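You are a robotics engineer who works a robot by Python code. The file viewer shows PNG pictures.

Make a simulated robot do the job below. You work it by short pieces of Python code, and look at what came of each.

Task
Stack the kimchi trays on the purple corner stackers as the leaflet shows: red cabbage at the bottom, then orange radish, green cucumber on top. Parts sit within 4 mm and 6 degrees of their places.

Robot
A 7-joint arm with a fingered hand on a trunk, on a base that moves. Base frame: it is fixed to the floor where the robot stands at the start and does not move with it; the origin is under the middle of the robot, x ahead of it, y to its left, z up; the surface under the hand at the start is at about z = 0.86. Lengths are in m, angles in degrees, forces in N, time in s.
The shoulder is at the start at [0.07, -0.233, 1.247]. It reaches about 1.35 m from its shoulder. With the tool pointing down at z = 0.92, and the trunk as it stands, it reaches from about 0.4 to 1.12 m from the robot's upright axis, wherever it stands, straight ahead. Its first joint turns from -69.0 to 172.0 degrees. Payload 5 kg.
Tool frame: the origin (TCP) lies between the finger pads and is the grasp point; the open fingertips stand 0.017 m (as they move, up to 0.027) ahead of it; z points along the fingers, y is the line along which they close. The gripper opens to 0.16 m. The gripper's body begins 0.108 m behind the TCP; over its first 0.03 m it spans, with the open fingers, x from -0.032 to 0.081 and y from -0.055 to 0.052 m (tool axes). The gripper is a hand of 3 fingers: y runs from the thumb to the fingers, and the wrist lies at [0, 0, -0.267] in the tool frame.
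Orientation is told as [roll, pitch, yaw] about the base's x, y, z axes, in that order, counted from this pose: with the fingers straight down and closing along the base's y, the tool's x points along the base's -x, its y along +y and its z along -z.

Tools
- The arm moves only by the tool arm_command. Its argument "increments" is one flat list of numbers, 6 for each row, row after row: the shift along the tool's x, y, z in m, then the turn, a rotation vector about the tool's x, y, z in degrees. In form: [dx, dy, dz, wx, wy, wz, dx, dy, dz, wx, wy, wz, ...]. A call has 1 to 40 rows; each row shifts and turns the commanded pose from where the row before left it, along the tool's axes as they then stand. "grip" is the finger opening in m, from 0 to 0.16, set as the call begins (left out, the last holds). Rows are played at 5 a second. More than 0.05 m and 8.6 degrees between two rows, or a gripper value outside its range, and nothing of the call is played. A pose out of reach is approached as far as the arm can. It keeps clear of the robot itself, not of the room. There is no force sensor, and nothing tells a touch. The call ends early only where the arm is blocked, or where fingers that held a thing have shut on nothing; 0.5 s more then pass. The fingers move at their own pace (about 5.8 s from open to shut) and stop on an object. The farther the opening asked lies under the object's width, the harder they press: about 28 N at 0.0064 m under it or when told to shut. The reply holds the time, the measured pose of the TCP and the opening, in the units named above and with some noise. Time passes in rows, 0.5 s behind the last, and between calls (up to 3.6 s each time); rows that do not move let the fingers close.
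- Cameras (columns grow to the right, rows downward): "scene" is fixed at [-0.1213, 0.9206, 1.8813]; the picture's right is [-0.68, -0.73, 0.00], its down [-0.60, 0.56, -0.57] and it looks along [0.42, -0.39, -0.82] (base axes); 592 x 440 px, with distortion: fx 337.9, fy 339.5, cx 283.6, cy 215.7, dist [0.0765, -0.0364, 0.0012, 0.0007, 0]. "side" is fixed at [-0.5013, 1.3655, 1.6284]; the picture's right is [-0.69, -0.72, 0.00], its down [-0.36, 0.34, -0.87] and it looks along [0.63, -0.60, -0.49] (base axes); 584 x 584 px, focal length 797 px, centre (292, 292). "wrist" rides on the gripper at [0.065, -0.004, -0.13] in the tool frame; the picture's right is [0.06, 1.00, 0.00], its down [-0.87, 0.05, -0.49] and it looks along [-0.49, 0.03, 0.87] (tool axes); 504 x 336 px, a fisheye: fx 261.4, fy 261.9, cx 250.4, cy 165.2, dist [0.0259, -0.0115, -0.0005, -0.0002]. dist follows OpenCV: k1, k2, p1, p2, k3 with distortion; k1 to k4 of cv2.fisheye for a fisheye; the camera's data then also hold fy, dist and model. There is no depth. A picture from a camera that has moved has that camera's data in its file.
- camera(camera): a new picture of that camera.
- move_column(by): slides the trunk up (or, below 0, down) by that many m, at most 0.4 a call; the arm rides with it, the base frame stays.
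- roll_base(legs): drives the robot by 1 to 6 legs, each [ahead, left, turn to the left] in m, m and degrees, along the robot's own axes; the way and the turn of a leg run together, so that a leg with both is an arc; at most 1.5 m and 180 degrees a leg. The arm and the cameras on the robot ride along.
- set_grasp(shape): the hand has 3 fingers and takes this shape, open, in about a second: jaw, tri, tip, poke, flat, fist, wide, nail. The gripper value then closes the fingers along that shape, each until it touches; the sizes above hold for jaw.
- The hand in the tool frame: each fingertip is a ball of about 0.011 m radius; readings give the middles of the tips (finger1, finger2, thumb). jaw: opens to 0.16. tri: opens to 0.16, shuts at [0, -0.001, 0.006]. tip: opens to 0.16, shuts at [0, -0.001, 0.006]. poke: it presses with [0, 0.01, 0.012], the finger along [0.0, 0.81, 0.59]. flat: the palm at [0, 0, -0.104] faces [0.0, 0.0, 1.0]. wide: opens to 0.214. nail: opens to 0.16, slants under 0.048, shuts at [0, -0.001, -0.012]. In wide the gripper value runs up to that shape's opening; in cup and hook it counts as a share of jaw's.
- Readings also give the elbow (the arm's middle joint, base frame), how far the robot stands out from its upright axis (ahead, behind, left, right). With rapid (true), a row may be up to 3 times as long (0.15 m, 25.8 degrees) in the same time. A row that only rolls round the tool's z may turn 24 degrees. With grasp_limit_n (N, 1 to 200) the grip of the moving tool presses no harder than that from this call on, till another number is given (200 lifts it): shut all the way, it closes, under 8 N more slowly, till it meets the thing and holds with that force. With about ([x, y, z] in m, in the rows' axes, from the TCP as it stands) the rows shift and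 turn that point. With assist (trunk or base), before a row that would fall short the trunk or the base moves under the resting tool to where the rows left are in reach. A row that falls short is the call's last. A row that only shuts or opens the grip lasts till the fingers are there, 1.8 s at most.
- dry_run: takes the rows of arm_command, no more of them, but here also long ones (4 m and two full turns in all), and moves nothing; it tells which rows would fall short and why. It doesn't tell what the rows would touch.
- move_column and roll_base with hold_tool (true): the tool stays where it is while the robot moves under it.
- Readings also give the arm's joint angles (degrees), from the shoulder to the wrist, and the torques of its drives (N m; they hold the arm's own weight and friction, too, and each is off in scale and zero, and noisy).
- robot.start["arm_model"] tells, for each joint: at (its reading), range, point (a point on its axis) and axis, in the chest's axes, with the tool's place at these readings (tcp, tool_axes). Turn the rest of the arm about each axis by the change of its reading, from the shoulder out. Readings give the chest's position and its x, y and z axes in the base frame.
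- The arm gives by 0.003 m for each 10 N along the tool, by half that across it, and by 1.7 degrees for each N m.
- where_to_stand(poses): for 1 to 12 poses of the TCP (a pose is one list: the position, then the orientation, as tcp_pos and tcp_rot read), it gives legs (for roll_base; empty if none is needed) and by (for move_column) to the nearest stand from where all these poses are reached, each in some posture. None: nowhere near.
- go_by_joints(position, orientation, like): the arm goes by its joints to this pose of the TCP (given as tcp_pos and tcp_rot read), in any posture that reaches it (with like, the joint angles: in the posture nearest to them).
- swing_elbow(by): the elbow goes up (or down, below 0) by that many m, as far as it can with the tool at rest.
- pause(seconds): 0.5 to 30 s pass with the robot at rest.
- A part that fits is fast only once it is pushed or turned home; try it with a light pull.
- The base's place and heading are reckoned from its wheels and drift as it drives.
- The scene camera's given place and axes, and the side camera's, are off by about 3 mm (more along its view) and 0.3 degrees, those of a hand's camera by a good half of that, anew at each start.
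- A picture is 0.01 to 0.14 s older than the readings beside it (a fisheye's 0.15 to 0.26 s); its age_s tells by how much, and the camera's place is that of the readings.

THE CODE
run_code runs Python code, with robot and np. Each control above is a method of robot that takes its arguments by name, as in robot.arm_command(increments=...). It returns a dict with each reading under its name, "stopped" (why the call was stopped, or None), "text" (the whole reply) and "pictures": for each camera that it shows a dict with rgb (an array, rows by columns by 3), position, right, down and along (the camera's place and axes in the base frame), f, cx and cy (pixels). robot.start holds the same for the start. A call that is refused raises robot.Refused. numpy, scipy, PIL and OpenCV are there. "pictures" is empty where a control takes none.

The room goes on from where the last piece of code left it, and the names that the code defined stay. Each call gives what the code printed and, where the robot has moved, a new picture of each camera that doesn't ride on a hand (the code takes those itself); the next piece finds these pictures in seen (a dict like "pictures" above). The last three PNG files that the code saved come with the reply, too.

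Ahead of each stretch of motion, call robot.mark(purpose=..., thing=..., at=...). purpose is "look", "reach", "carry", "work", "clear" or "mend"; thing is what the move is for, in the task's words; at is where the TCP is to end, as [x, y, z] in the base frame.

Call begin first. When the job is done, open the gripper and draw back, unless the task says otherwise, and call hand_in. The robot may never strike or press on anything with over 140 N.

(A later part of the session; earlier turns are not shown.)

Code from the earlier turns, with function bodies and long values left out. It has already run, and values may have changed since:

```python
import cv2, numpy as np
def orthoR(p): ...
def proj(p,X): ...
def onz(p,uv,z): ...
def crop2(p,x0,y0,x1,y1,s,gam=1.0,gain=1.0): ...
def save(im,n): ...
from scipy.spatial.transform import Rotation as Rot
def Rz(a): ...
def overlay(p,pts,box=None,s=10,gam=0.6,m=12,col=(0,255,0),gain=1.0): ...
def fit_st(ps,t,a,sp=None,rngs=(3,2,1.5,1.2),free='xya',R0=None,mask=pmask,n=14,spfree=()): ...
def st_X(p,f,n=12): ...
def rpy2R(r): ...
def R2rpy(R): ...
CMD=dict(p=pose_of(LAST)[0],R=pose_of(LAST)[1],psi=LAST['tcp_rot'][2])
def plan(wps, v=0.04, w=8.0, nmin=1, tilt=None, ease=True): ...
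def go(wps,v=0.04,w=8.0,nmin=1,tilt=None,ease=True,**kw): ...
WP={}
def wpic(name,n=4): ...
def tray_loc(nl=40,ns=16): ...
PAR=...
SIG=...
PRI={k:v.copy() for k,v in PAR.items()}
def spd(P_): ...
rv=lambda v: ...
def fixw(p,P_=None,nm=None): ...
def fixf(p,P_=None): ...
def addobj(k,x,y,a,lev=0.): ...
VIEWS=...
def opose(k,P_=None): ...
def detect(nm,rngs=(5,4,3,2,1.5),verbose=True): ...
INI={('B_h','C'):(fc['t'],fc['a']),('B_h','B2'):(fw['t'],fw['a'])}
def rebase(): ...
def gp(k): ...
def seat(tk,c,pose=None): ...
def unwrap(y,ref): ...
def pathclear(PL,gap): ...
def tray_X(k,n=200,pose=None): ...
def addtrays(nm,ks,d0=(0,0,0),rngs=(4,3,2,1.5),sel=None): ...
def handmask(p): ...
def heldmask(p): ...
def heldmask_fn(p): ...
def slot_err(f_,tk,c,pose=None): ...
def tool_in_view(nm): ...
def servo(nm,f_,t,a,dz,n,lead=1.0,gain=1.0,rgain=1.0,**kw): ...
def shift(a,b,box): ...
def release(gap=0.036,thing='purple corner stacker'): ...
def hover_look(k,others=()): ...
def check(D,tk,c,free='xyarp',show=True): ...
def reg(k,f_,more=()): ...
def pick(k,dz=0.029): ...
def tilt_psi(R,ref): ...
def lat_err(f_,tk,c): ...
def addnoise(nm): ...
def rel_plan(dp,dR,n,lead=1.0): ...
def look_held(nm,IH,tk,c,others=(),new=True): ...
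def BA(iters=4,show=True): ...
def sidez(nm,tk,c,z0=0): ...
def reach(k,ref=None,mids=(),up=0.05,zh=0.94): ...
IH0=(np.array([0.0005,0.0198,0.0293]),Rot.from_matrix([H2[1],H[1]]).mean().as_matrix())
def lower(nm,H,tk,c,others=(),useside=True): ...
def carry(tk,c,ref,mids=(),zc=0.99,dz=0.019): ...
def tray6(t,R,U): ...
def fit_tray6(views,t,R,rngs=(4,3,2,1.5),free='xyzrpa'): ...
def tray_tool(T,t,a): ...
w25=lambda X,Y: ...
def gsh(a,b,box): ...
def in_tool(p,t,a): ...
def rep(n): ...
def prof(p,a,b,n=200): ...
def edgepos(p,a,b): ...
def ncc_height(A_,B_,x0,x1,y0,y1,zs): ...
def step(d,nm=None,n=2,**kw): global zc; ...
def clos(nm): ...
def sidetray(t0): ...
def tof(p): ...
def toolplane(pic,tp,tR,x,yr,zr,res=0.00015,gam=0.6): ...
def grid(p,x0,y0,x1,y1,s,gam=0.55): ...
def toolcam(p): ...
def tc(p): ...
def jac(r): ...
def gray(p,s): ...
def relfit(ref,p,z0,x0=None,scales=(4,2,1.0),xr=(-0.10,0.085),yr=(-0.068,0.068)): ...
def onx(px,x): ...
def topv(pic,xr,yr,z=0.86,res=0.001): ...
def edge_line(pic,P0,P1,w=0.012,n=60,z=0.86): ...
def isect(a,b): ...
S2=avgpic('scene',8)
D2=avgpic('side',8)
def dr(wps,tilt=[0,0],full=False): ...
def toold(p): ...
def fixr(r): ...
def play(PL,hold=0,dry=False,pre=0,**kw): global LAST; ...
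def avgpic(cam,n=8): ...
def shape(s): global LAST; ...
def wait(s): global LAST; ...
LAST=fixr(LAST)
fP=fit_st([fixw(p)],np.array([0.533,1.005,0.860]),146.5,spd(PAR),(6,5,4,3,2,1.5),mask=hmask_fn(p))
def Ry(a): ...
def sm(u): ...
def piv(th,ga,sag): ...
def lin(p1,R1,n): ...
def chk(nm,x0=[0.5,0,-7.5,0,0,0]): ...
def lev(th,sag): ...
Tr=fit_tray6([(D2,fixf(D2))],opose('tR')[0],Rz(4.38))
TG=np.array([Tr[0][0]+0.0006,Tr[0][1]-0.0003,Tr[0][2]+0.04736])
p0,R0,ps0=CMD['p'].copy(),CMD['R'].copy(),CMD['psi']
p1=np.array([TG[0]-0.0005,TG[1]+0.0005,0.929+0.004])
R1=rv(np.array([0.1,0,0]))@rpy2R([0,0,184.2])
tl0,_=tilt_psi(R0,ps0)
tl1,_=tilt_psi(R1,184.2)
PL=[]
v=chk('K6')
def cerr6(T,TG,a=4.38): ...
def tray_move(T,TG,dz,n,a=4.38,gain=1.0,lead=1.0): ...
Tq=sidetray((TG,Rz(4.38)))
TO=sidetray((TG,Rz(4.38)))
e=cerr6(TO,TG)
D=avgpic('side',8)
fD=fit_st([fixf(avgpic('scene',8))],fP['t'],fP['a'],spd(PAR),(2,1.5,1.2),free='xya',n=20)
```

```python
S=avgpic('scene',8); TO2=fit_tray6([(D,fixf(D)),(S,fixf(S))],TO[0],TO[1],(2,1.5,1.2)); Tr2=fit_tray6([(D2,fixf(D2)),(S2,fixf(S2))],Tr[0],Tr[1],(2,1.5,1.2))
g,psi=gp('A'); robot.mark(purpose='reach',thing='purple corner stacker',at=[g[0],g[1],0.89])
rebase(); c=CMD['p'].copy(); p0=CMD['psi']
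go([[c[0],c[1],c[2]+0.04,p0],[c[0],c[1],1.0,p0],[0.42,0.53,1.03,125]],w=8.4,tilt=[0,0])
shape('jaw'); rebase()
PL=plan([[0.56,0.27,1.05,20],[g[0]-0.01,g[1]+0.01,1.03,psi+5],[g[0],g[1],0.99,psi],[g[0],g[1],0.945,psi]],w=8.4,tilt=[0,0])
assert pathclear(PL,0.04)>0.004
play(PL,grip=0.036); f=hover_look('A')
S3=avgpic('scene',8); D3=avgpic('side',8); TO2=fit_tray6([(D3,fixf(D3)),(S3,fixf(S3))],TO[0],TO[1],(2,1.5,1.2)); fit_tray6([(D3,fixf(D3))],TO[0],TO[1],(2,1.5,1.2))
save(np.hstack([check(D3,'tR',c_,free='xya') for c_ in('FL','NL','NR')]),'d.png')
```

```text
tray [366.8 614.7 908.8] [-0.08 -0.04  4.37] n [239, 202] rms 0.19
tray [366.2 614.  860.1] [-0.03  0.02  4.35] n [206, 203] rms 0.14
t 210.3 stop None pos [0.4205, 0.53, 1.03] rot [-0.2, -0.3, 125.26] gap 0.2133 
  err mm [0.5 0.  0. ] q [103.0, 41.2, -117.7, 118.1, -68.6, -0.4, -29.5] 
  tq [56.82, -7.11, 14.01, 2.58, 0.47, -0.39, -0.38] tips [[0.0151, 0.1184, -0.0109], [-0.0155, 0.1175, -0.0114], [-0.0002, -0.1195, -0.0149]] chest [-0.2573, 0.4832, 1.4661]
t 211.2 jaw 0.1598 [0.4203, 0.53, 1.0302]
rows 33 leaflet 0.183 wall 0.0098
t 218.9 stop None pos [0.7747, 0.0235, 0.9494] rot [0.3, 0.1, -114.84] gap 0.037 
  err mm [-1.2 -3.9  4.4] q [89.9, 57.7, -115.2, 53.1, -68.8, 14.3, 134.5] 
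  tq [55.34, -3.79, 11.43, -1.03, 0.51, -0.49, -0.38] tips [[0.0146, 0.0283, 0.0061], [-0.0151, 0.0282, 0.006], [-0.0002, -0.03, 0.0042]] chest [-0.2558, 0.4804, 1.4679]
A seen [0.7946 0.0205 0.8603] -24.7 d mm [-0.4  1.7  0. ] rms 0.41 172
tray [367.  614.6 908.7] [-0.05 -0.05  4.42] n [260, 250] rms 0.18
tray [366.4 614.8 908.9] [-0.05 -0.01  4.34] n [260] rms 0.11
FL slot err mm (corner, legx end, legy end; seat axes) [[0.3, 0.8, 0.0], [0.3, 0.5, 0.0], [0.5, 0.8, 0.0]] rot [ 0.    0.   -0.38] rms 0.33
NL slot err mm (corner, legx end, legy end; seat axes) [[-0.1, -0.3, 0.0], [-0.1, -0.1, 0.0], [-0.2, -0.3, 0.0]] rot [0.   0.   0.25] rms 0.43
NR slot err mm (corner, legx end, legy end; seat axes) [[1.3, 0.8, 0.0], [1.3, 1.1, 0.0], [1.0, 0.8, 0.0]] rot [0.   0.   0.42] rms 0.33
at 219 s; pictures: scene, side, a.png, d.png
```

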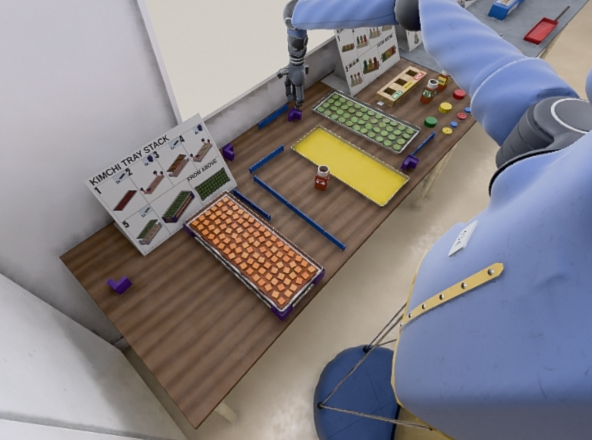

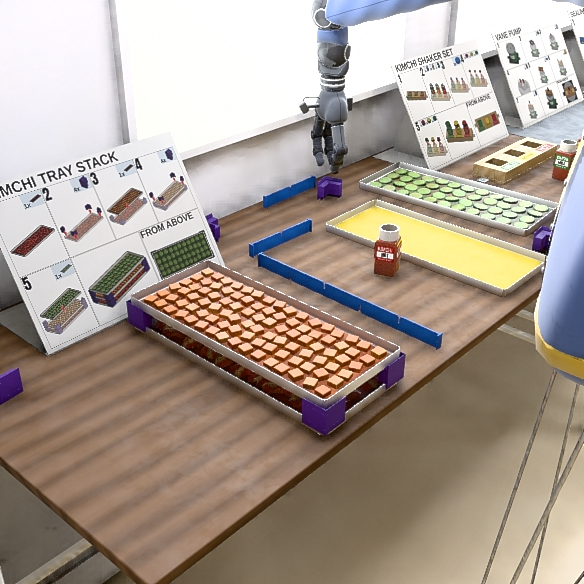

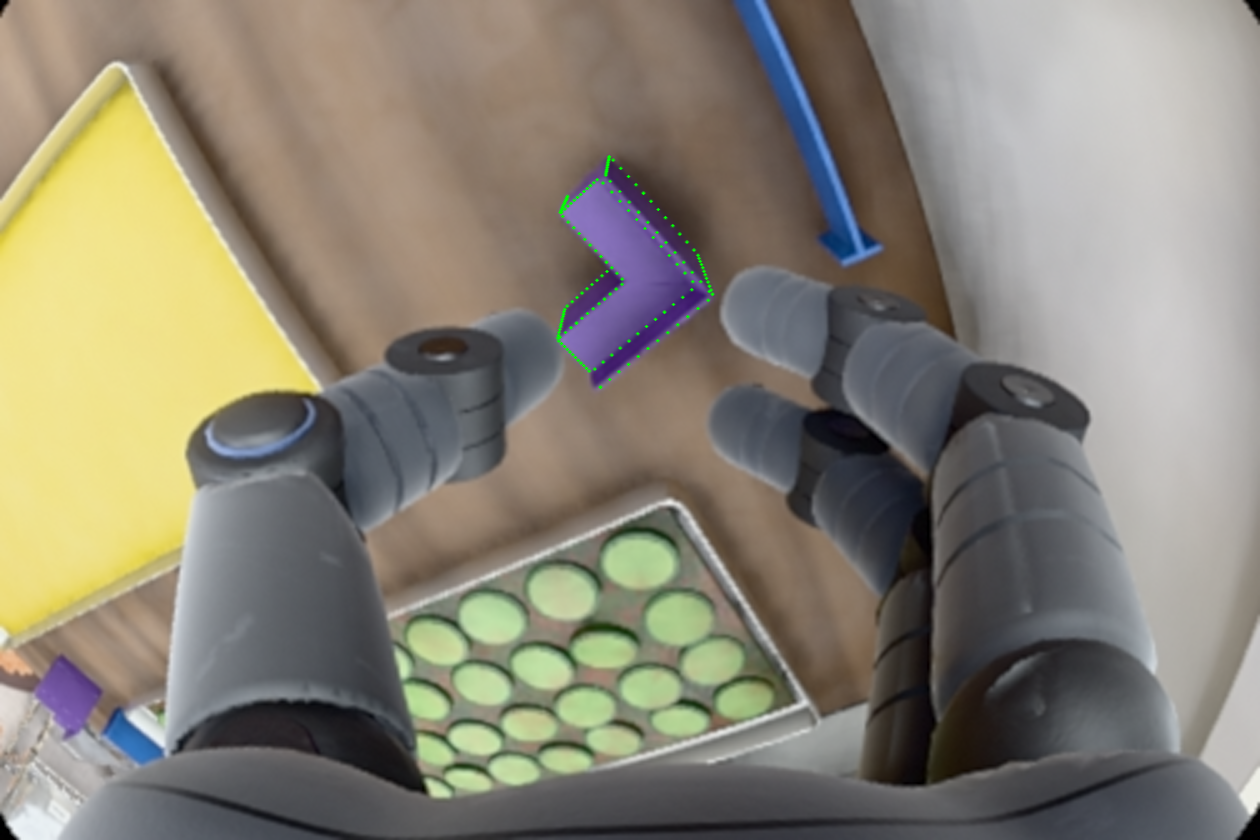

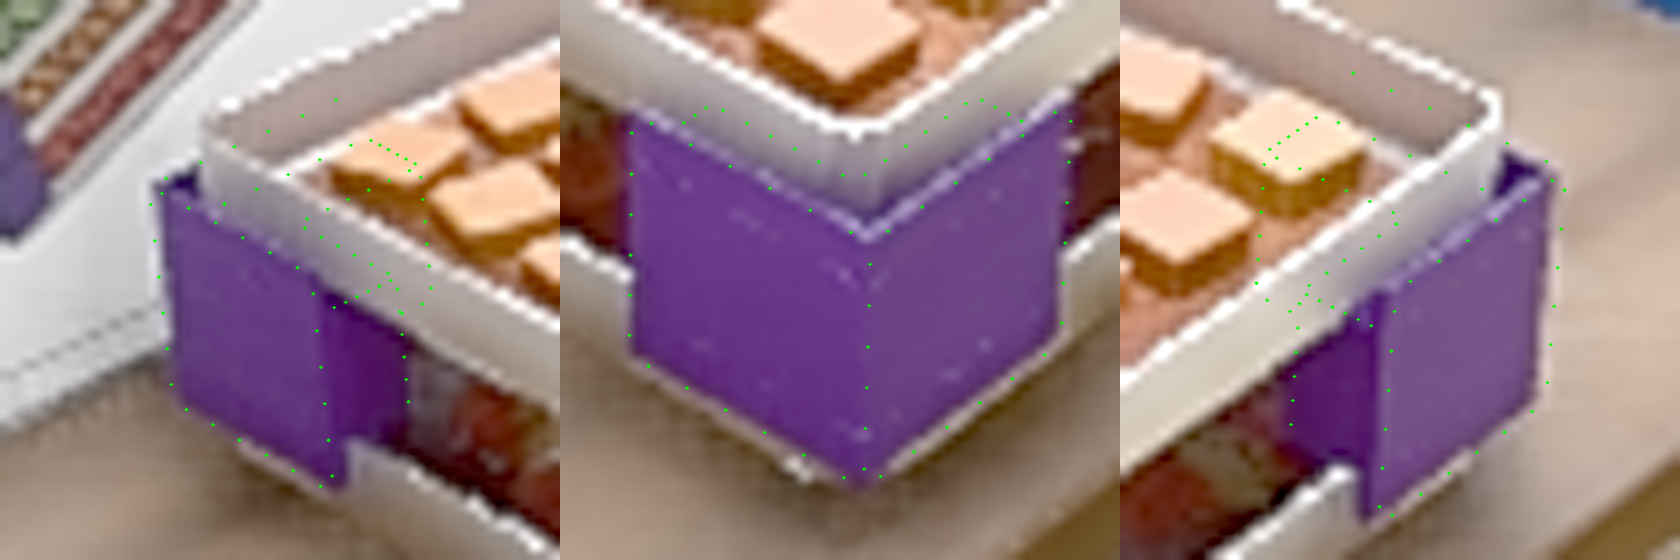

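```python
addobj('tO2',0.3664,0.6146,4.36,lev=48.5); SIG['tO2']=[0.7,0.7,0.06,0.3]; print(PAR['zt'],seat('tO2','FL'))
reg('A',f); p=WP['A_h']; pc=fixw(p,None,'A_h')
E=onz(pc,np.array([[843,265],[880,247],[862,255],[765,5]])/2.5-0.3,0.889); print(E)
print('DIP',onx(np.array([876,305])/2.5-.3,0.0235),onx(np.array([876,305])/2.5-.3,0.0255),'PIP',onx(np.array([1024,395])/2.5-.3,0.025))
g,psi=gp('A'); R=rpy2R([0,0,psi]); print((E-(g+[0,0,0.029]))@R)
print('wall',onz(pc,np.array([[915,170],[955,335]])/2.5,0.86))
```

```text
[860.2637] (array([0.5904, 0.7317, 0.9195]), np.float64(49.36))
..., 'FR_h2': 0.11, 'FR_h3': 0.12, 'O_h': 0.16, 'D_h': 0.36, 'A_h': 0.39}
wc [-0.85 -2.66 -3.09  0.06 -0.06  0.01] +- [0.32 0.27 2.33 0.07 0.07 0.06]
zt [860.6] +- [2.38]
A [794.9   19.17 -24.39  -0.  ] +- [0.45 0.49 0.25 0.01]
n_A_h [ 0.2  -0.94  0.64 -0.07 -0.    0.03] +- [0.51 0.55 0.66 0.11 0.11 0.12]
[[0.8378 0.0082 0.889 ]
 [0.8513 0.0101 0.889 ]
 [0.8448 0.0094 0.889 ]
 [0.8384 0.0916 0.889 ]]
DIP [47.9278 -8.561 ] [ 45.2444 -14.6492] PIP [ 59.8909 -50.0236]
[[0.0078 0.0646 0.0006]
 [0.015  0.0761 0.0006]
 [0.0117 0.0704 0.0006]
 [0.0839 0.0307 0.0006]]
wall [[ 0.8803  0.0224  0.86  ]
 [ 0.8841 -0.0473  0.86  ]]
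at 219 s; pictures: none, as the robot has not moved
```

```python
PAR['wc'][:]=[-0.79,-2.83,-2.7,0.06,-0.06,0.02]; PAR['zt'][:]=860.15
def reg(k,f_,more=()):
    nm=k+'_h'; VIEWS[nm]=(WP[nm],[k]+list(more)); addnoise(nm); INI[nm,k]=(f_['t'],f_['a']); detect(nm,(3,2,1.5),verbose=False); BA(3,['n_'+nm,k])
def addnoise(nm): PAR['n_'+nm]=np.zeros(6); PRI['n_'+nm]=np.zeros(6); SIG['n_'+nm]=[1.5,1.5,.9,.12,.12,.14]
reg('A',f); pick('A')
carry('tO2','FL',-41,mids=[[0.62,0.2,1.04,-92],[0.53,0.45,1.05,-66],[0.54,0.68,1.04,-45]],zc=1.02)
H=look_held('FL2_h',IH0,'tO2','FL')
```

```text
...5, 'FR_h2': 0.11, 'FR_h3': 0.12, 'O_h': 0.16, 'D_h': 0.36, 'A_h': 0.4}
A [794.93  18.92 -24.41  -0.  ] +- [0.48 0.53 0.25 0.01]
n_A_h [ 0.3  -1.42  0.67 -0.03  0.    0.03] +- [0.62 0.68 0.72 0.11 0.11 0.13]
t 220.4 stop None pos [0.7728, 0.0295, 0.8868] rot [-0.1, -0.2, -114.34] gap 0.037 
  err mm [-2.8  0.9 -2.1] q [83.7, 55.1, -113.8, 49.0, -65.0, 15.3, 133.8] 
  tq [57.93, 0.86, 10.82, -0.92, 0.57, -0.54, -0.31] tips [[0.0146, 0.0283, 0.0061], [-0.0151, 0.0282, 0.006], [-0.0002, -0.03, 0.0042]] chest [-0.2554, 0.4807, 1.4679]
t 222.3 stop None pos [0.7729, 0.0295, 0.8872] rot [-0.1, -0.1, -114.34] gap 0.0165 
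  err mm [-2.7  0.9 -1.7] q [83.8, 55.2, -113.8, 49.1, -65.0, 15.2, 133.8] 
  tq [57.28, 0.59, 11.0, -1.27, 0.54, -0.38, -0.37] tips [[0.0151, 0.0163, 0.0056], [-0.0147, 0.016, 0.0056], [-0.0005, -0.0189, 0.0044]] chest [-0.2557, 0.4806, 1.4679]
rows 26 leaflet 0.0422 wall 0.019
t 228.6 stop None pos [0.5772, 0.7161, 0.9637] rot [2.3, -1.1, -40.44] gap 0.0165 
  err mm [ 0.5  0.5 -3.3] q [93.8, 21.6, -114.4, 82.8, -66.3, 3.8, 123.6] 
  tq [72.01, -3.73, 14.28, 1.24, 0.69, -0.69, -0.39] tips [[0.0151, 0.0163, 0.0056], [-0.0147, 0.016, 0.0056], [-0.0005, -0.0189, 0.0044]] chest [-0.2558, 0.4864, 1.4653]
FL2_h tO2 [0.3682 0.614  4.494 ] d [ 1.7772 -0.566   0.134 ] 53 0.05
..., 'FR_h3': 0.12, 'O_h': 0.16, 'D_h': 0.36, 'A_h': 0.39, 'FL2_h': 0.09}
tO2 [366.41 614.54   4.36  48.49] +- [0.7  0.64 0.06 0.29]
n_FL2_h [-0.04  0.28  0.05  0.   -0.01 -0.02] +- [1.49 0.73 0.55 0.11 0.11 0.13]
in hand [ 0.0275 17.1211 27.889 ]
FL slot err mm (corner, legx end, legy end; seat axes) [[1.2, 1.5, 17.3], [1.2, 0.6, 17.1], [2.1, 1.4, 19.7]] rot [ 3.44  0.24 -1.27] rms 0.58
at 229 s; pictures: scene, side, a.png
```

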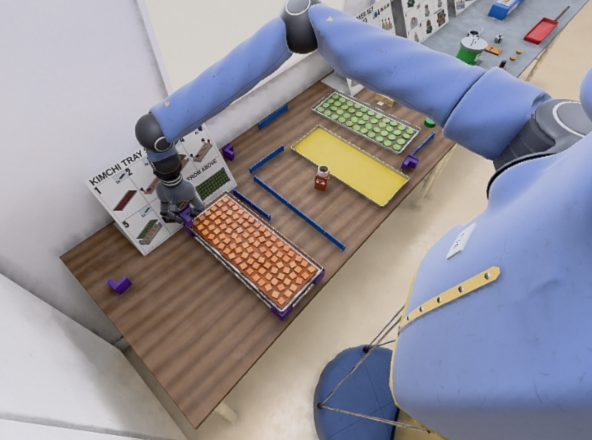

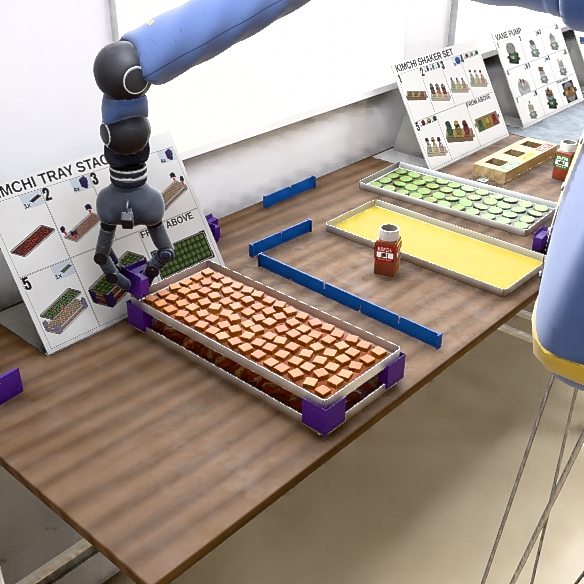

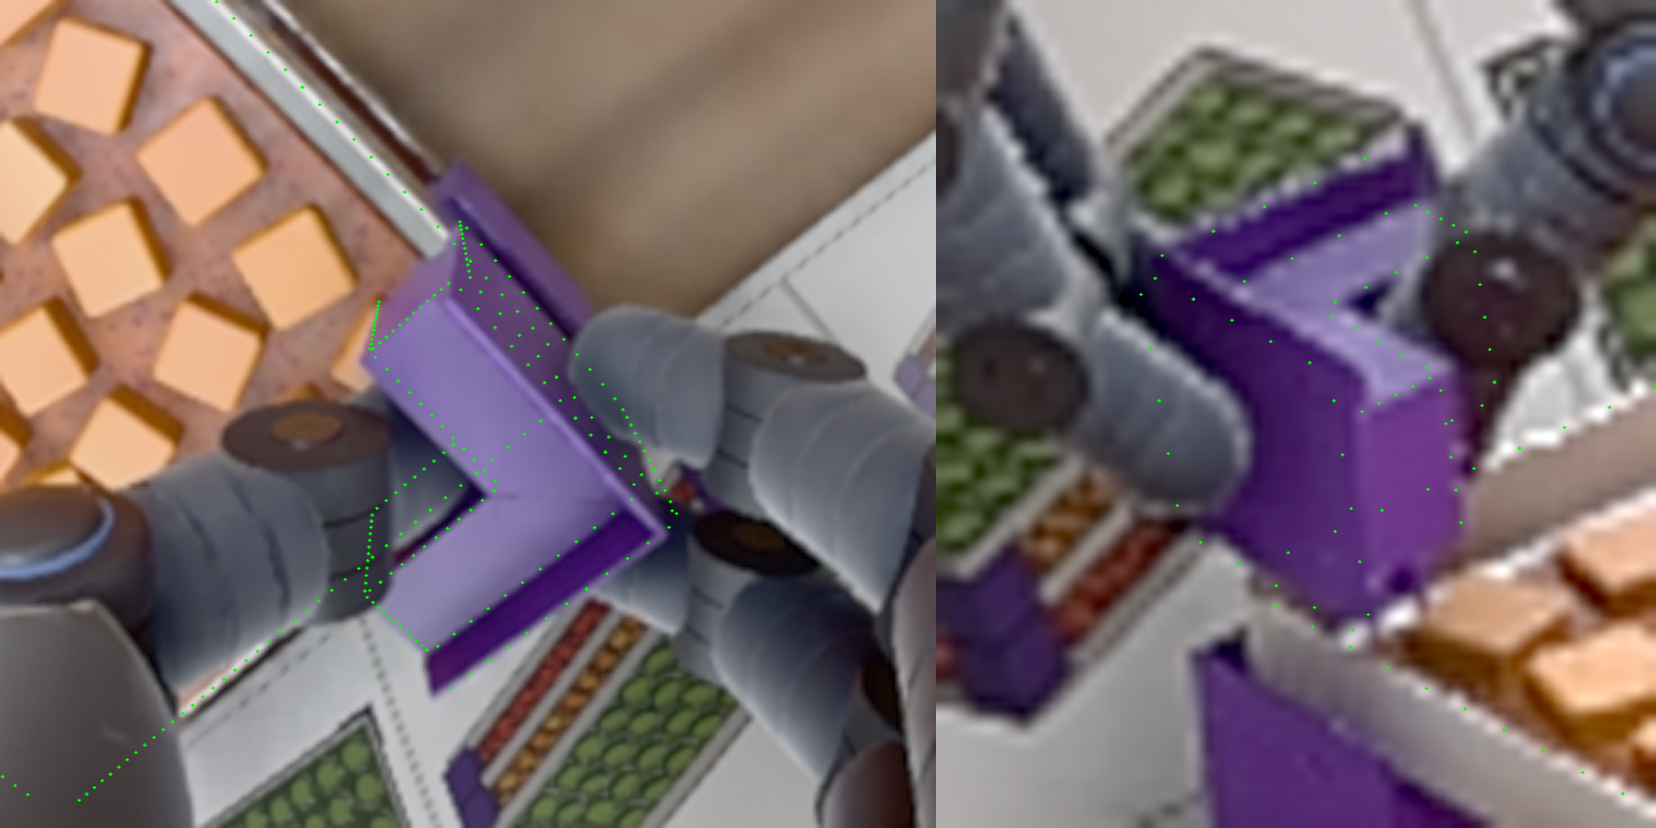

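```python
pg=WP['A_g']; heldmask(pg); t,a=opose('A')
fg=fit_st([fixw(pg)],t,0,spd(PAR),(6,5,4,3,2,1.5,1.5),free='xyzrpa',R0=Rz(a-225),mask=heldmask_fn(pg),n=20); IHg=(pg['tR'].T@(fg['t']-pg['tp']),pg['tR'].T@fg['R']); print(IHg,fg['rms'])
p=WP['FL2_h']; f2=dict(fg); f2['t']=p['tp']+p['tR']@IHg[0]; f2['R']=p['tR']@IHg[1]
save(np.hstack([overlay(fixw(pg),st_X(pg,fg),box=(170,50,330,230),s=4.5,gam=0.7),overlay(fixw(p),st_X(p,f2),box=(170,50,330,230),s=4.5,gam=0.7)]),'a.png')
```

```text
(array([-0.    ,  0.0197,  0.0274]), array([[ 0.7114, -0.7026, -0.0162],
       [-0.7025, -0.7116,  0.0112],
       [-0.0194,  0.0035, -0.9998]])) 0.36008731598109933
at 229 s; pictures: a.png
```

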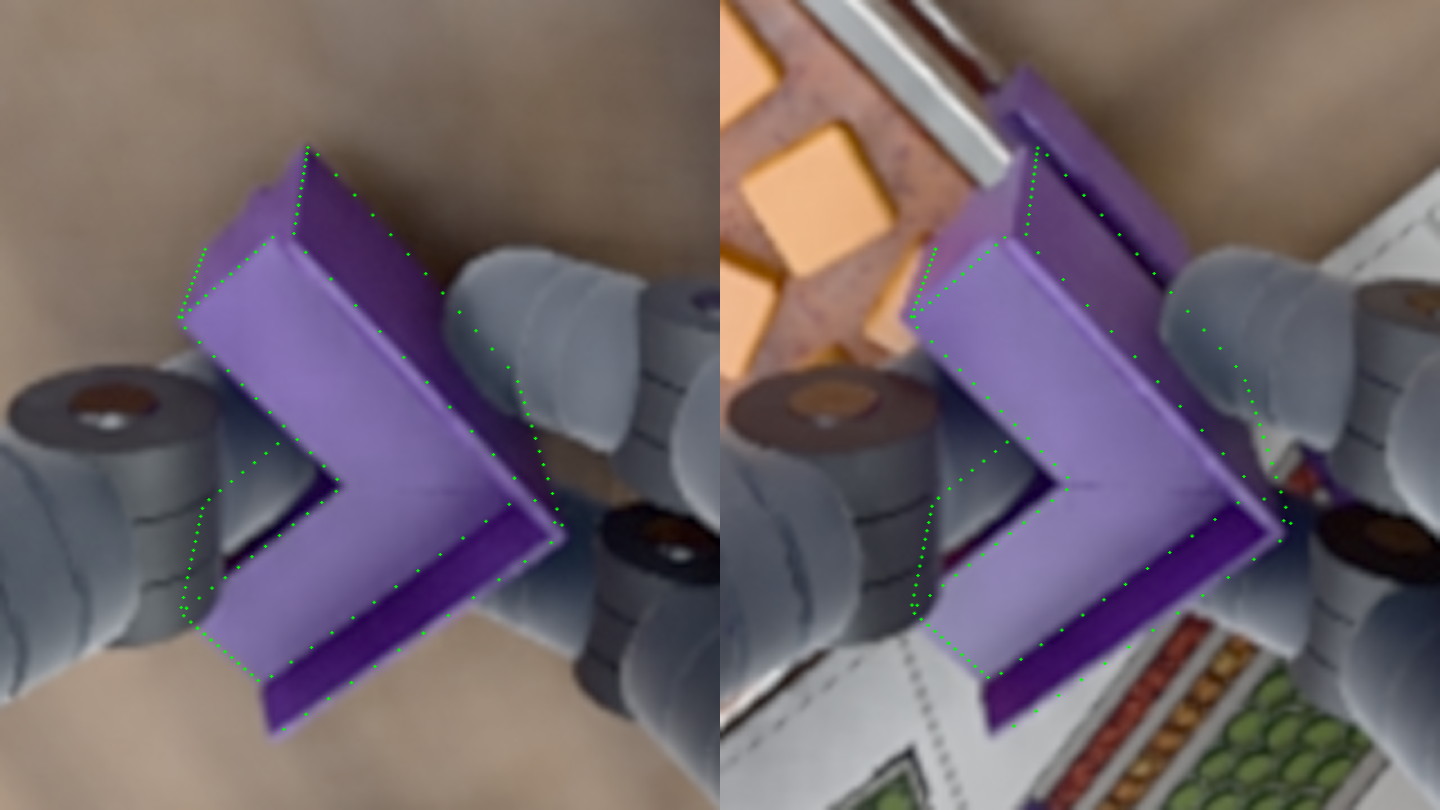

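```python
def incam(pc,f_): C=orthoR(pc); return C@(f_['t']-pc['position']),C@f_['R']
def grasp_fit(k):
    pg=WP[k+'_g']; heldmask(pg); t,a=opose(k)
    fg=fit_st([fixw(pg)],t,0,spd(PAR),(6,5,4,3,2,1.5,1.5),free='xyzrpa',R0=Rz(a-225),mask=heldmask_fn(pg),n=20)
    print('grasp fit',np.round(pg['tR'].T@(fg['t']-pg['tp'])*1e3,1),np.round(Rot.from_matrix(fg['R']@Rz(225-a)).as_rotvec(degrees=True),2),'z',round(fg['t'][2],4),'rms',round(fg['rms'],2))
    return incam(fixw(pg),fg),(pg['tR'].T@(fg['t']-pg['tp']),pg['tR'].T@fg['R']),fg
def look2(nm,IC,c,new=True,useside=True,tk='tO2'):
    p=wpic(nm) if new else WP[nm]; heldmask(p); addtrays(nm,[tk],(0,0,0),(5,3,2,1.5)); BA(3,['n_'+nm,tk])
    if new: p['side']=avgpic('side',4)
    Dn=p['side']; pc=fixw(p,None,nm); C=orthoR(pc)
    f_=fit_st([pc],pc['position']+C.T@IC[0],0,spd(PAR),(2,1.5,1.2),free='xyzrpa',R0=C.T@IC[1],mask=heldmask_fn(p),n=20); slot_err(f_,tk,c)
    if useside: f_=fit_st([pc,fixf(Dn)],f_['t'],0,spd(PAR),(1.5,1.2,1.2),free='xyzrpa',R0=f_['R'],mask=heldmask_fn(p),n=20); slot_err(f_,tk,c)
    X=np.vstack([st_X(p,f_),tray_X(tk,100)]); cu=proj(fixf(Dn),f_['t']+f_['R']@[.015,.015,.012])[0].astype(int)
    save(np.hstack([overlay(pc,X,box=(110,20,370,250),s=3.6,gam=0.7),overlay(fixf(Dn),np.vstack([st_X(Dn,f_,5),tray_X(tk,50)]),box=(cu[0]-30,cu[1]-34,cu[0]+30,cu[1]+35),s=12,gam=0.7)]),'a.png')
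    return incam(pc,f_),f_
IC,IH,fg=grasp_fit('A'); IC,fh=look2('FL2_h',IC,'FL',new=False)
```

```text
grasp fit [-0.  19.7 27.4] [ 1.06  0.34 -0.29] z 0.8598 rms 0.36
FL2_h tO2 [0.3672 0.6143 4.477 ] d [ 0.8141 -0.2706  0.114 ] 53 0.05
...1, 'FR_h3': 0.12, 'O_h': 0.16, 'D_h': 0.36, 'A_h': 0.39, 'FL2_h': 0.1}
tO2 [366.41 614.54   4.36  48.49] +- [0.7  0.64 0.06 0.29]
n_FL2_h [-0.04  0.29  0.05  0.   -0.01 -0.03] +- [1.49 0.73 0.55 0.11 0.11 0.13]
FL slot err mm (corner, legx end, legy end; seat axes) [[0.1, 0.9, 17.8], [0.1, 1.0, 16.4], [-0.0, 0.9, 17.3]] rot [-0.67  1.87  0.14] rms 0.27
FL slot err mm (corner, legx end, legy end; seat axes) [[0.4, 0.8, 18.4], [0.4, 0.7, 17.3], [0.5, 0.8, 17.9]] rot [-0.73  1.65 -0.12] rms 0.31
at 229 s; pictures: a.png
```

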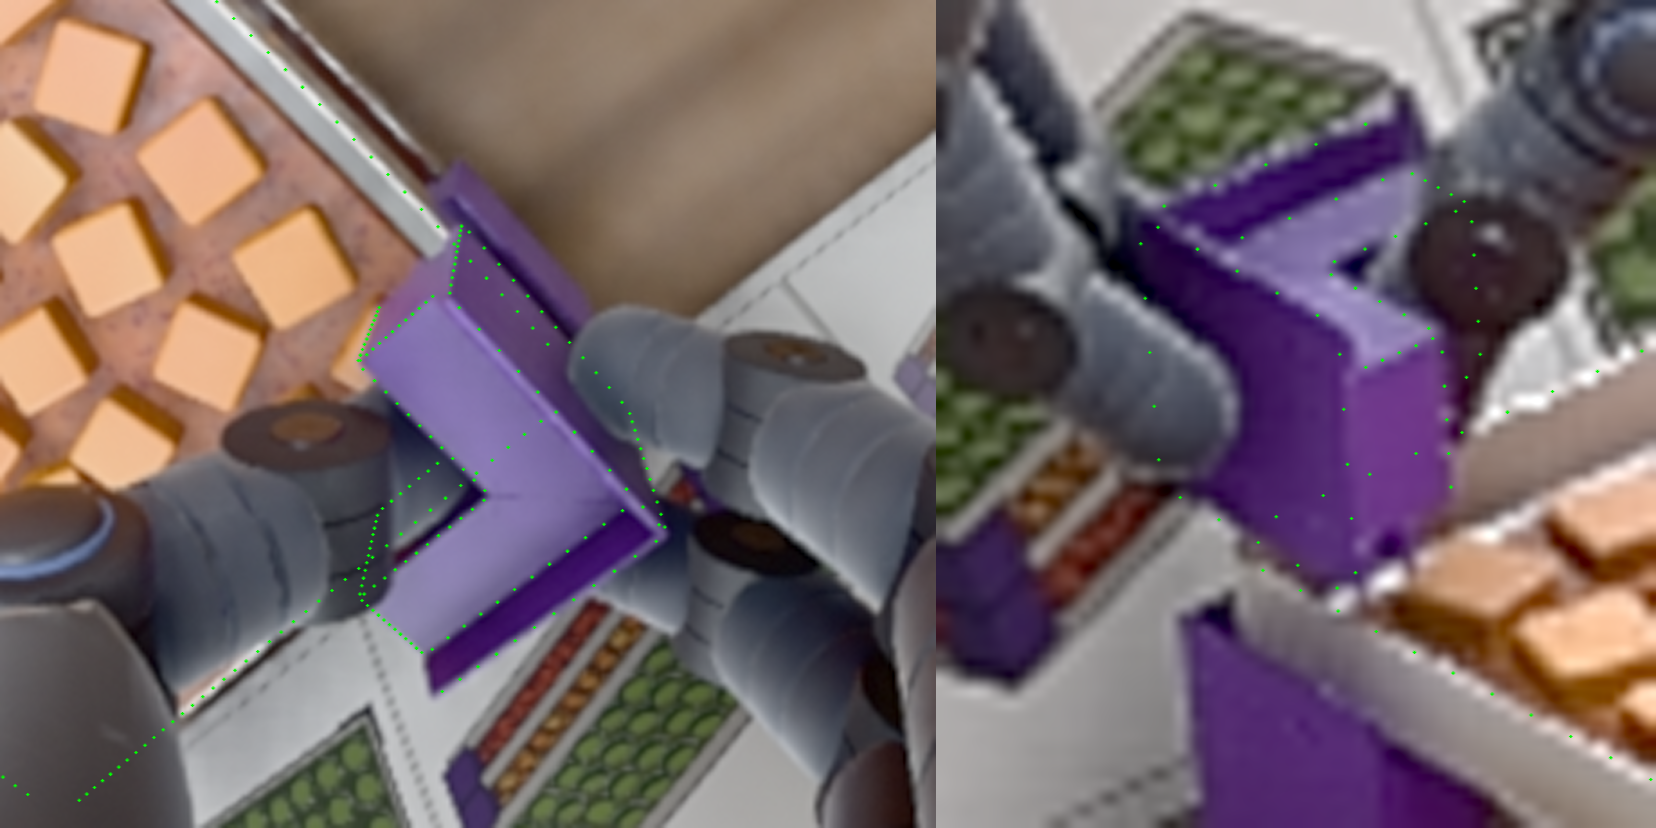

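```python
def lower2(nm,IC,fh,c,useside=True,tk='tO2'):
    servo(nm,fh,*seat(tk,c),0.012,3,lead=0.8,gain=0.9,rgain=0.8)
    IC,fh=look2(nm+'2',IC,c,useside=useside)
    if lat_err(fh,tk,c)>0.0018: print('NOT ALIGNED'); return IC,fh
    servo(nm+'2',fh,*seat(tk,c),-0.0015,5,lead=0.4,gain=0.7,rgain=0.5)
    IC,fh=look2(nm+'3',IC,c,useside=useside); print('side z',sidez(nm+'3',tk,c)); return IC,fh
IC,fh=lower2('FL2_h',IC,fh,'FL')
```

```text
servo mm [ 0.9  1.  -6.1] deg [-0.68  1.27  0.09]
t 229.4 stop None pos [0.5771, 0.715, 0.9584] rot [0.9, -0.8, -40.04] gap 0.0165 
  err mm [-1.  -2.1  0.8] q [93.4, 20.7, -114.6, 81.2, -67.0, 5.1, 122.6] 
  tq [73.75, -3.61, 14.53, 1.27, 0.52, -0.49, -0.29] tips [[0.0151, 0.0163, 0.0056], [-0.0147, 0.016, 0.0056], [-0.0005, -0.0189, 0.0044]] chest [-0.2557, 0.4868, 1.4653]
FL2_h2 tO2 [0.3637 0.6152 4.3319] d [-2.7528  0.6628 -0.0316] 52 0.06
...2, 'O_h': 0.16, 'D_h': 0.36, 'A_h': 0.39, 'FL2_h': 0.1, 'FL2_h2': 0.1}
tO2 [366.4  614.64   4.36  48.49] +- [0.7  0.59 0.06 0.28]
n_FL2_h2 [ 0.04 -0.61  0.04 -0.01 -0.01  0.01] +- [1.5  0.66 0.55 0.11 0.11 0.13]
FL slot err mm (corner, legx end, legy end; seat axes) [[-0.6, 1.2, 12.5], [-0.6, 1.4, 12.0], [-0.8, 1.2, 12.6]] rot [0.07 0.7  0.27] rms 0.26
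FL slot err mm (corner, legx end, legy end; seat axes) [[-0.6, 1.3, 12.4], [-0.6, 1.5, 11.9], [-0.8, 1.3, 12.5]] rot [0.08 0.64 0.29] rms 0.28
servo mm [ -0.4   0.9 -13.8] deg [ 0.02  0.32 -0.15]
t 230.6 stop None pos [0.5761, 0.7159, 0.9459] rot [1.0, -0.2, -40.04] gap 0.0165 
  err mm [-0.6  0.   1.3] q [92.2, 20.5, -115.1, 80.1, -65.6, 5.0, 122.0] 
  tq [72.25, -3.5, 14.09, 1.22, 0.63, -0.69, -0.31] tips [[0.0151, 0.0163, 0.0056], [-0.0147, 0.016, 0.0056], [-0.0005, -0.0189, 0.0044]] chest [-0.2566, 0.4864, 1.4727]
FL2_h3 tO2 [0.3662 0.6156 4.1573] d [-0.2438  0.9317 -0.207 ] 63 0.21
...'D_h': 0.36, 'A_h': 0.39, 'FL2_h': 0.1, 'FL2_h2': 0.1, 'FL2_h3': 0.09}
tO2 [366.41 614.66   4.37  48.45] +- [0.64 0.56 0.06 0.27]
n_FL2_h3 [-0.03 -0.11  0.42 -0.03  0.01 -0.01] +- [0.78 0.61 0.54 0.1  0.11 0.12]
FL slot err mm (corner, legx end, legy end; seat axes) [[0.5, 0.6, -0.3], [0.5, 0.9, -0.9], [0.2, 0.6, -0.2]] rot [0.21 0.81 0.45] rms 0.27
FL slot err mm (corner, legx end, legy end; seat axes) [[0.8, 0.5, -0.0], [0.8, 0.7, -0.4], [0.6, 0.5, 0.1]] rot [0.15 0.52 0.33] rms 0.33
side z -0.54
at 231 s; pictures: scene, side, a.png
```

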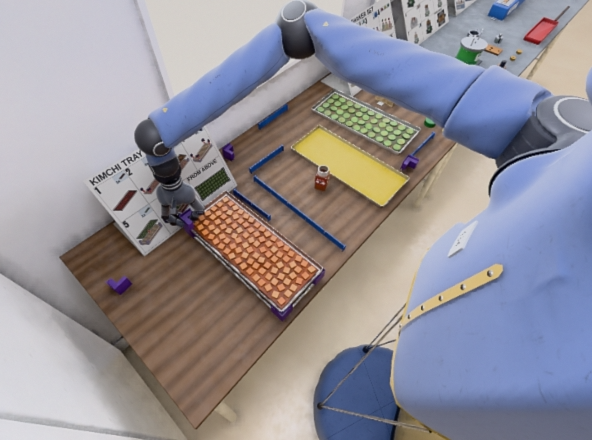

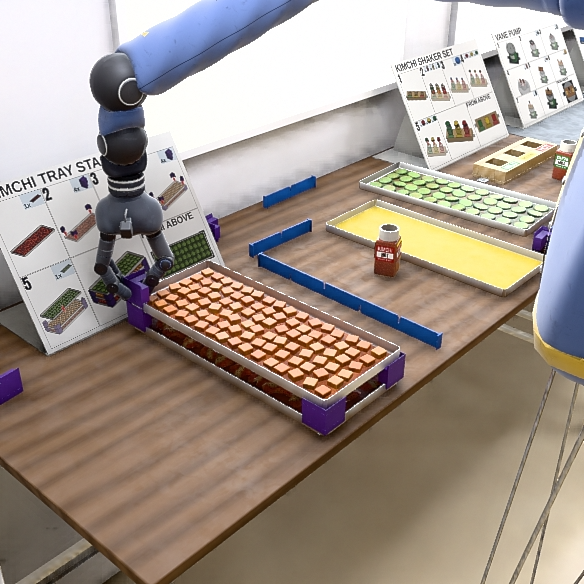

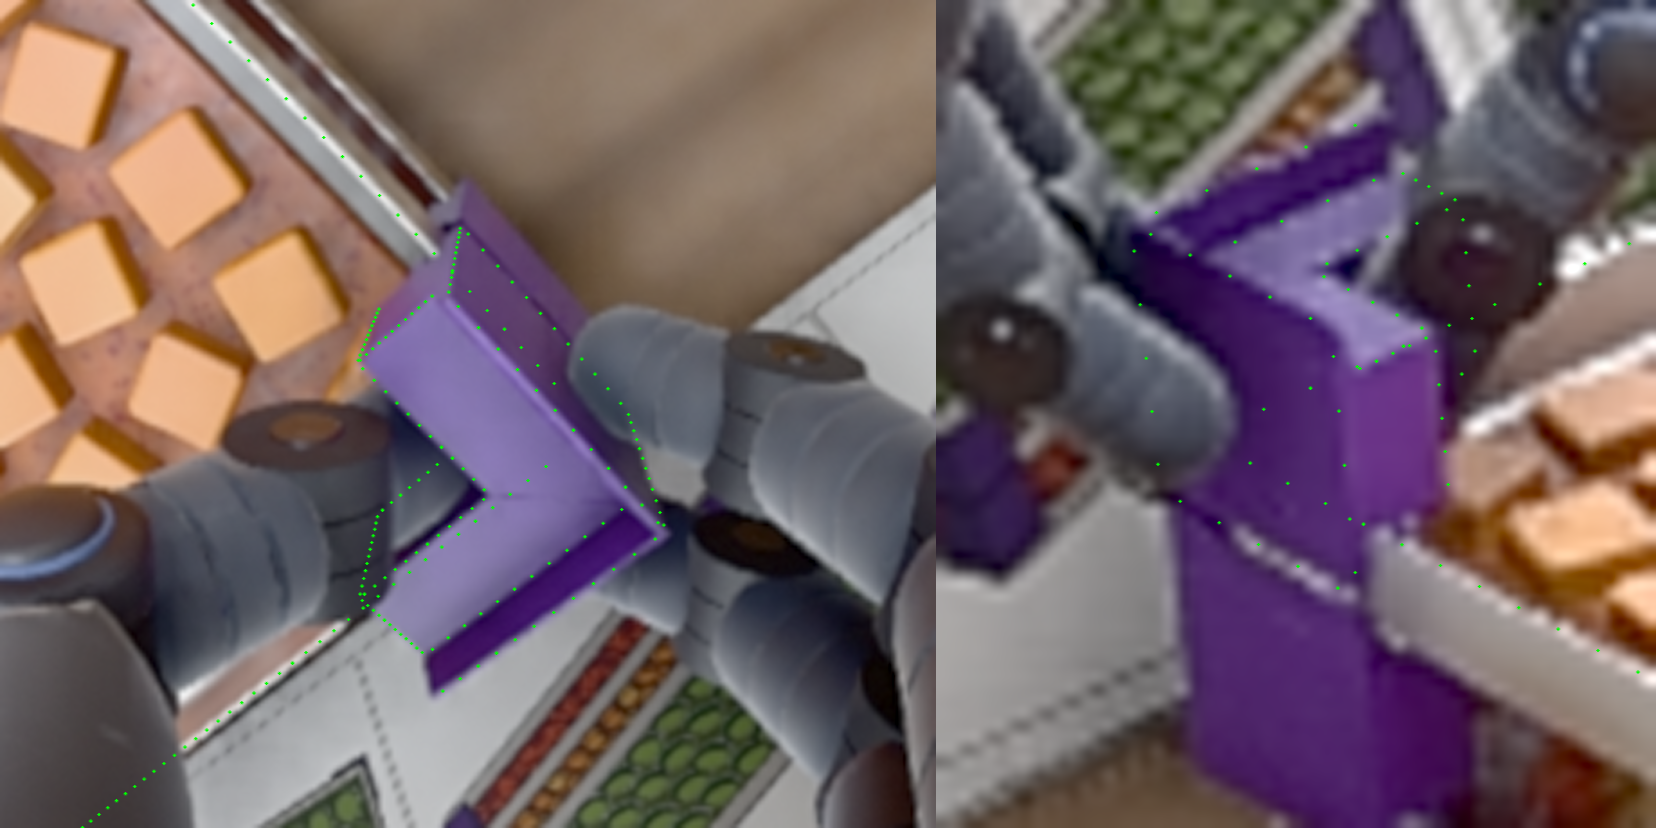

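```python
release(0.034)
def reach(k,ref=None,mids=(),up=0.05,zh=0.945,grip=0.036,w=8.0):
    rebase(); g,psi=gp(k); c=CMD['p']; p0=CMD['psi']; psi=unwrap(psi,0 if ref is None else ref)
    PL=plan([[c[0],c[1],c[2]+up,p0],[c[0],c[1],c[2]+up+0.045,p0]]+list(mids)+[[g[0],g[1],1.02,psi],[g[0],g[1],zh,psi]],w=w,tilt=[0,0])
    assert pathclear(PL,grip)>0.003
    robot.mark(purpose='reach',thing='purple corner stacker',at=[g[0],g[1],0.89]); play(PL,**({} if abs(grip-LAST['finger_gap'])<0.004 else dict(grip=grip)))
    return hover_look(k)
f=reach('H',-125,mids=[[0.45,0.3,1.06,-80]])
D4=avgpic('side',8); S4=avgpic('scene',8); save(check(D4,'tO2','FL'),'d.png')
```

```text
t 231.7 stop None pos [0.577, 0.7167, 0.9475] rot [1.0, -0.2, -40.14] gap 0.0352 
  err mm [ 0.9  0.8 -0.9] q [92.2, 20.5, -115.0, 80.2, -65.7, 5.0, 122.0] 
  tq [73.49, -4.09, 14.01, 0.71, 0.56, -0.44, -0.38] tips [[0.015, 0.0266, 0.0067], [-0.0152, 0.0275, 0.0063], [-0.0001, -0.0291, 0.0035]] chest [-0.2566, 0.4863, 1.4727]
rows 28 leaflet 0.0297 wall 0.168
t 239.1 stop None pos [0.2494, -0.1033, 0.9482] rot [0.2, -0.1, -124.74] gap 0.0352 
  err mm [-1.   0.8  3.2] q [87.3, 114.8, -109.8, 120.3, -70.0, -10.6, 149.6] 
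  tq [-6.86, -1.88, 13.42, 4.62, 0.5, -0.47, -0.32] tips [[0.015, 0.0266, 0.0067], [-0.0161, 0.0276, 0.0058], [-0.0001, -0.0291, 0.0035]] chest [-0.2616, 0.4788, 1.4649]
H seen [ 0.2707 -0.1148  0.8603] -34.7 d mm [3.1 1.3 0. ] rms 0.44 171
FL slot err mm (corner, legx end, legy end; seat axes) [[1.6, 0.2, -0.0], [1.6, 0.9, -0.1], [0.9, 0.2, -0.1]] rot [-0.07  0.13  0.99] rms 0.31
at 239 s; pictures: scene, side, a.png, d.png
```

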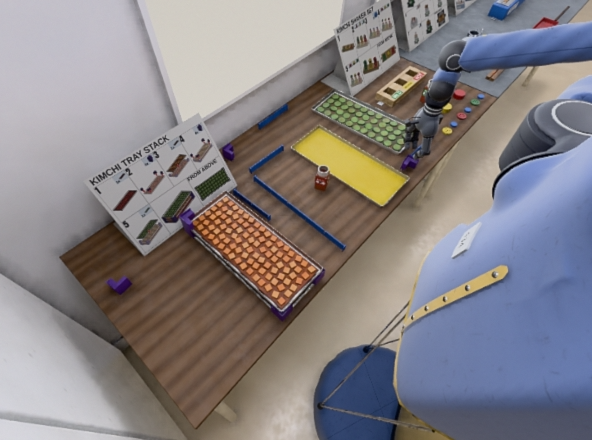

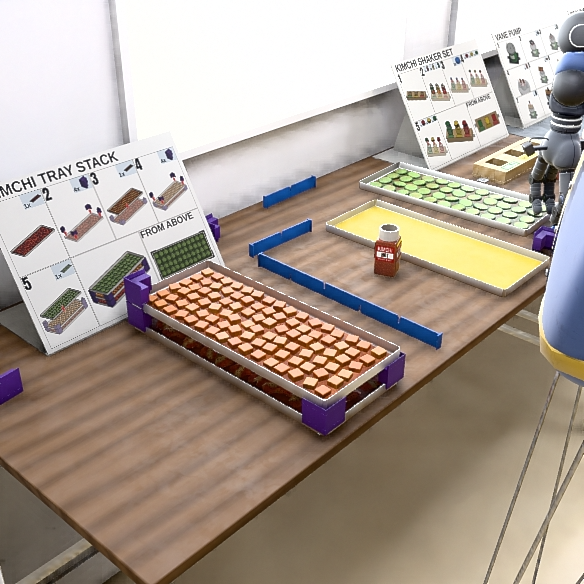

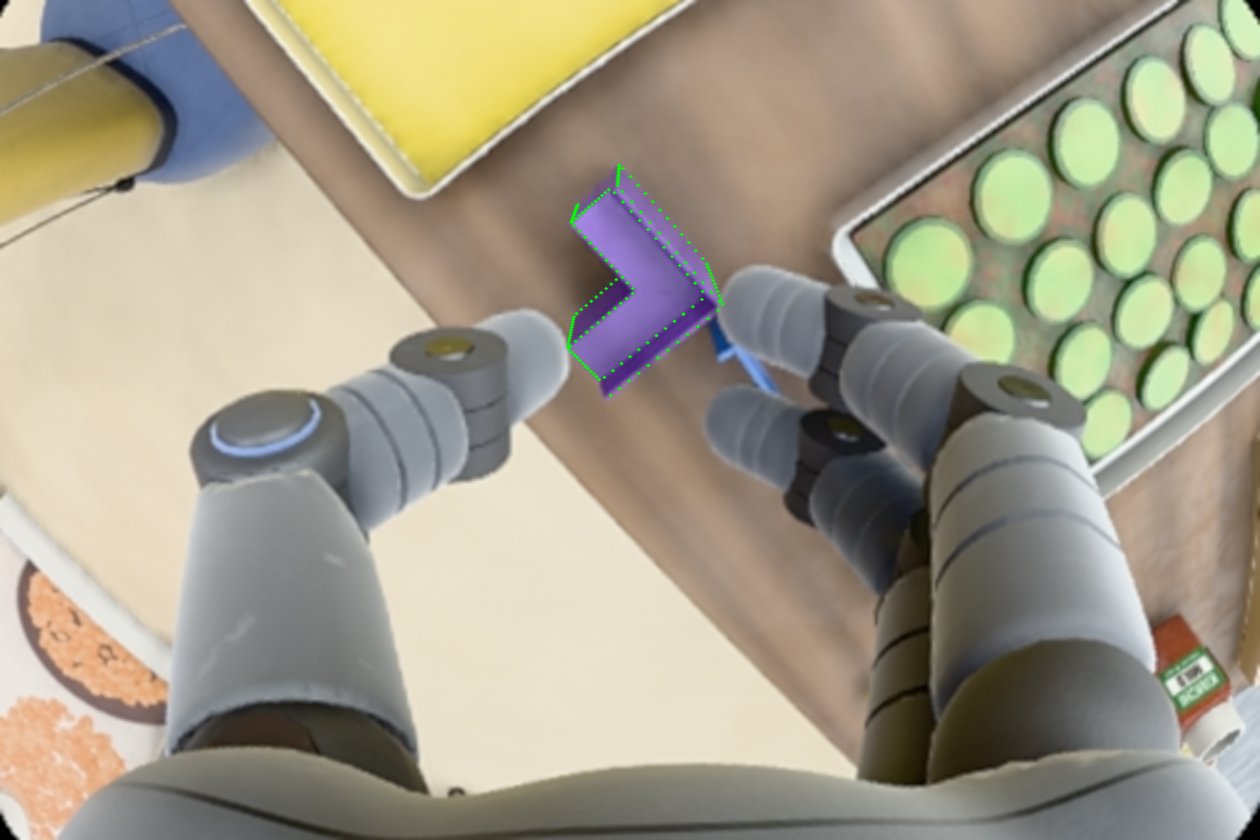

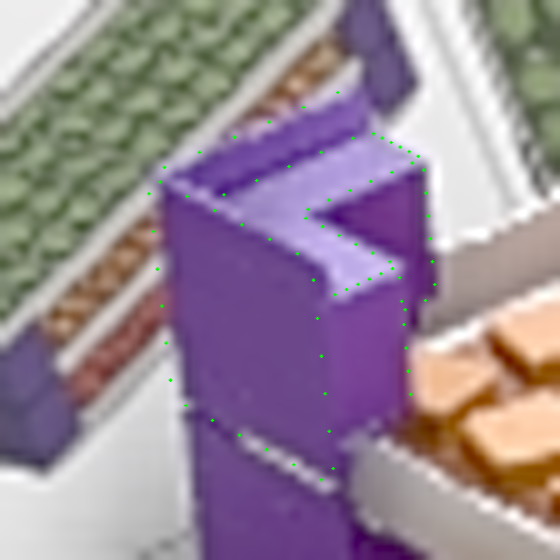

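```python
reg('H',f); p=WP['H_h']; pc=fixw(p,None,'H_h')
save(grid(p,265,110,335,175,14,gam=0.8),'a.png')
E=onz(pc,np.array([[719,360],[741,352],[772,392]])/2.5-0.3,0.889); print(E)
g,psi=gp('H'); R=rpy2R([0,0,psi]); print(g,psi,(E-(g+[0,0,0.029]))@R)
save(np.hstack([topv(fixf(S3),(0.15,0.45),(-0.42,-0.02),z=0.889,res=0.0005),topv(fixf(S3),(0.15,0.45),(-0.42,-0.02),z=0.86,res=0.0005)]),'s.png')
```

```text
...'A_h': 0.39, 'FL2_h': 0.1, 'FL2_h2': 0.1, 'FL2_h3': 0.09, 'H_h': 0.45}
H [ 268.7  -115.63  -34.82   -0.  ] +- [1.02 1.23 0.37 0.01]
n_H_h [-1.58 -0.6   0.49 -0.01  0.05 -0.01] +- [1.03 1.2  0.69 0.12 0.11 0.14]
[[ 0.258  -0.1383  0.889 ]
 [ 0.2657 -0.1395  0.889 ]
 [ 0.2683 -0.1583  0.889 ]]
[ 0.2515 -0.1036  0.8607] -124.81788186167381 [[-0.0247  0.0252  0.0007]
 [-0.0213  0.0321  0.0007]
 [-0.0353  0.045   0.0007]]
at 239 s; pictures: a.png, s.png
```

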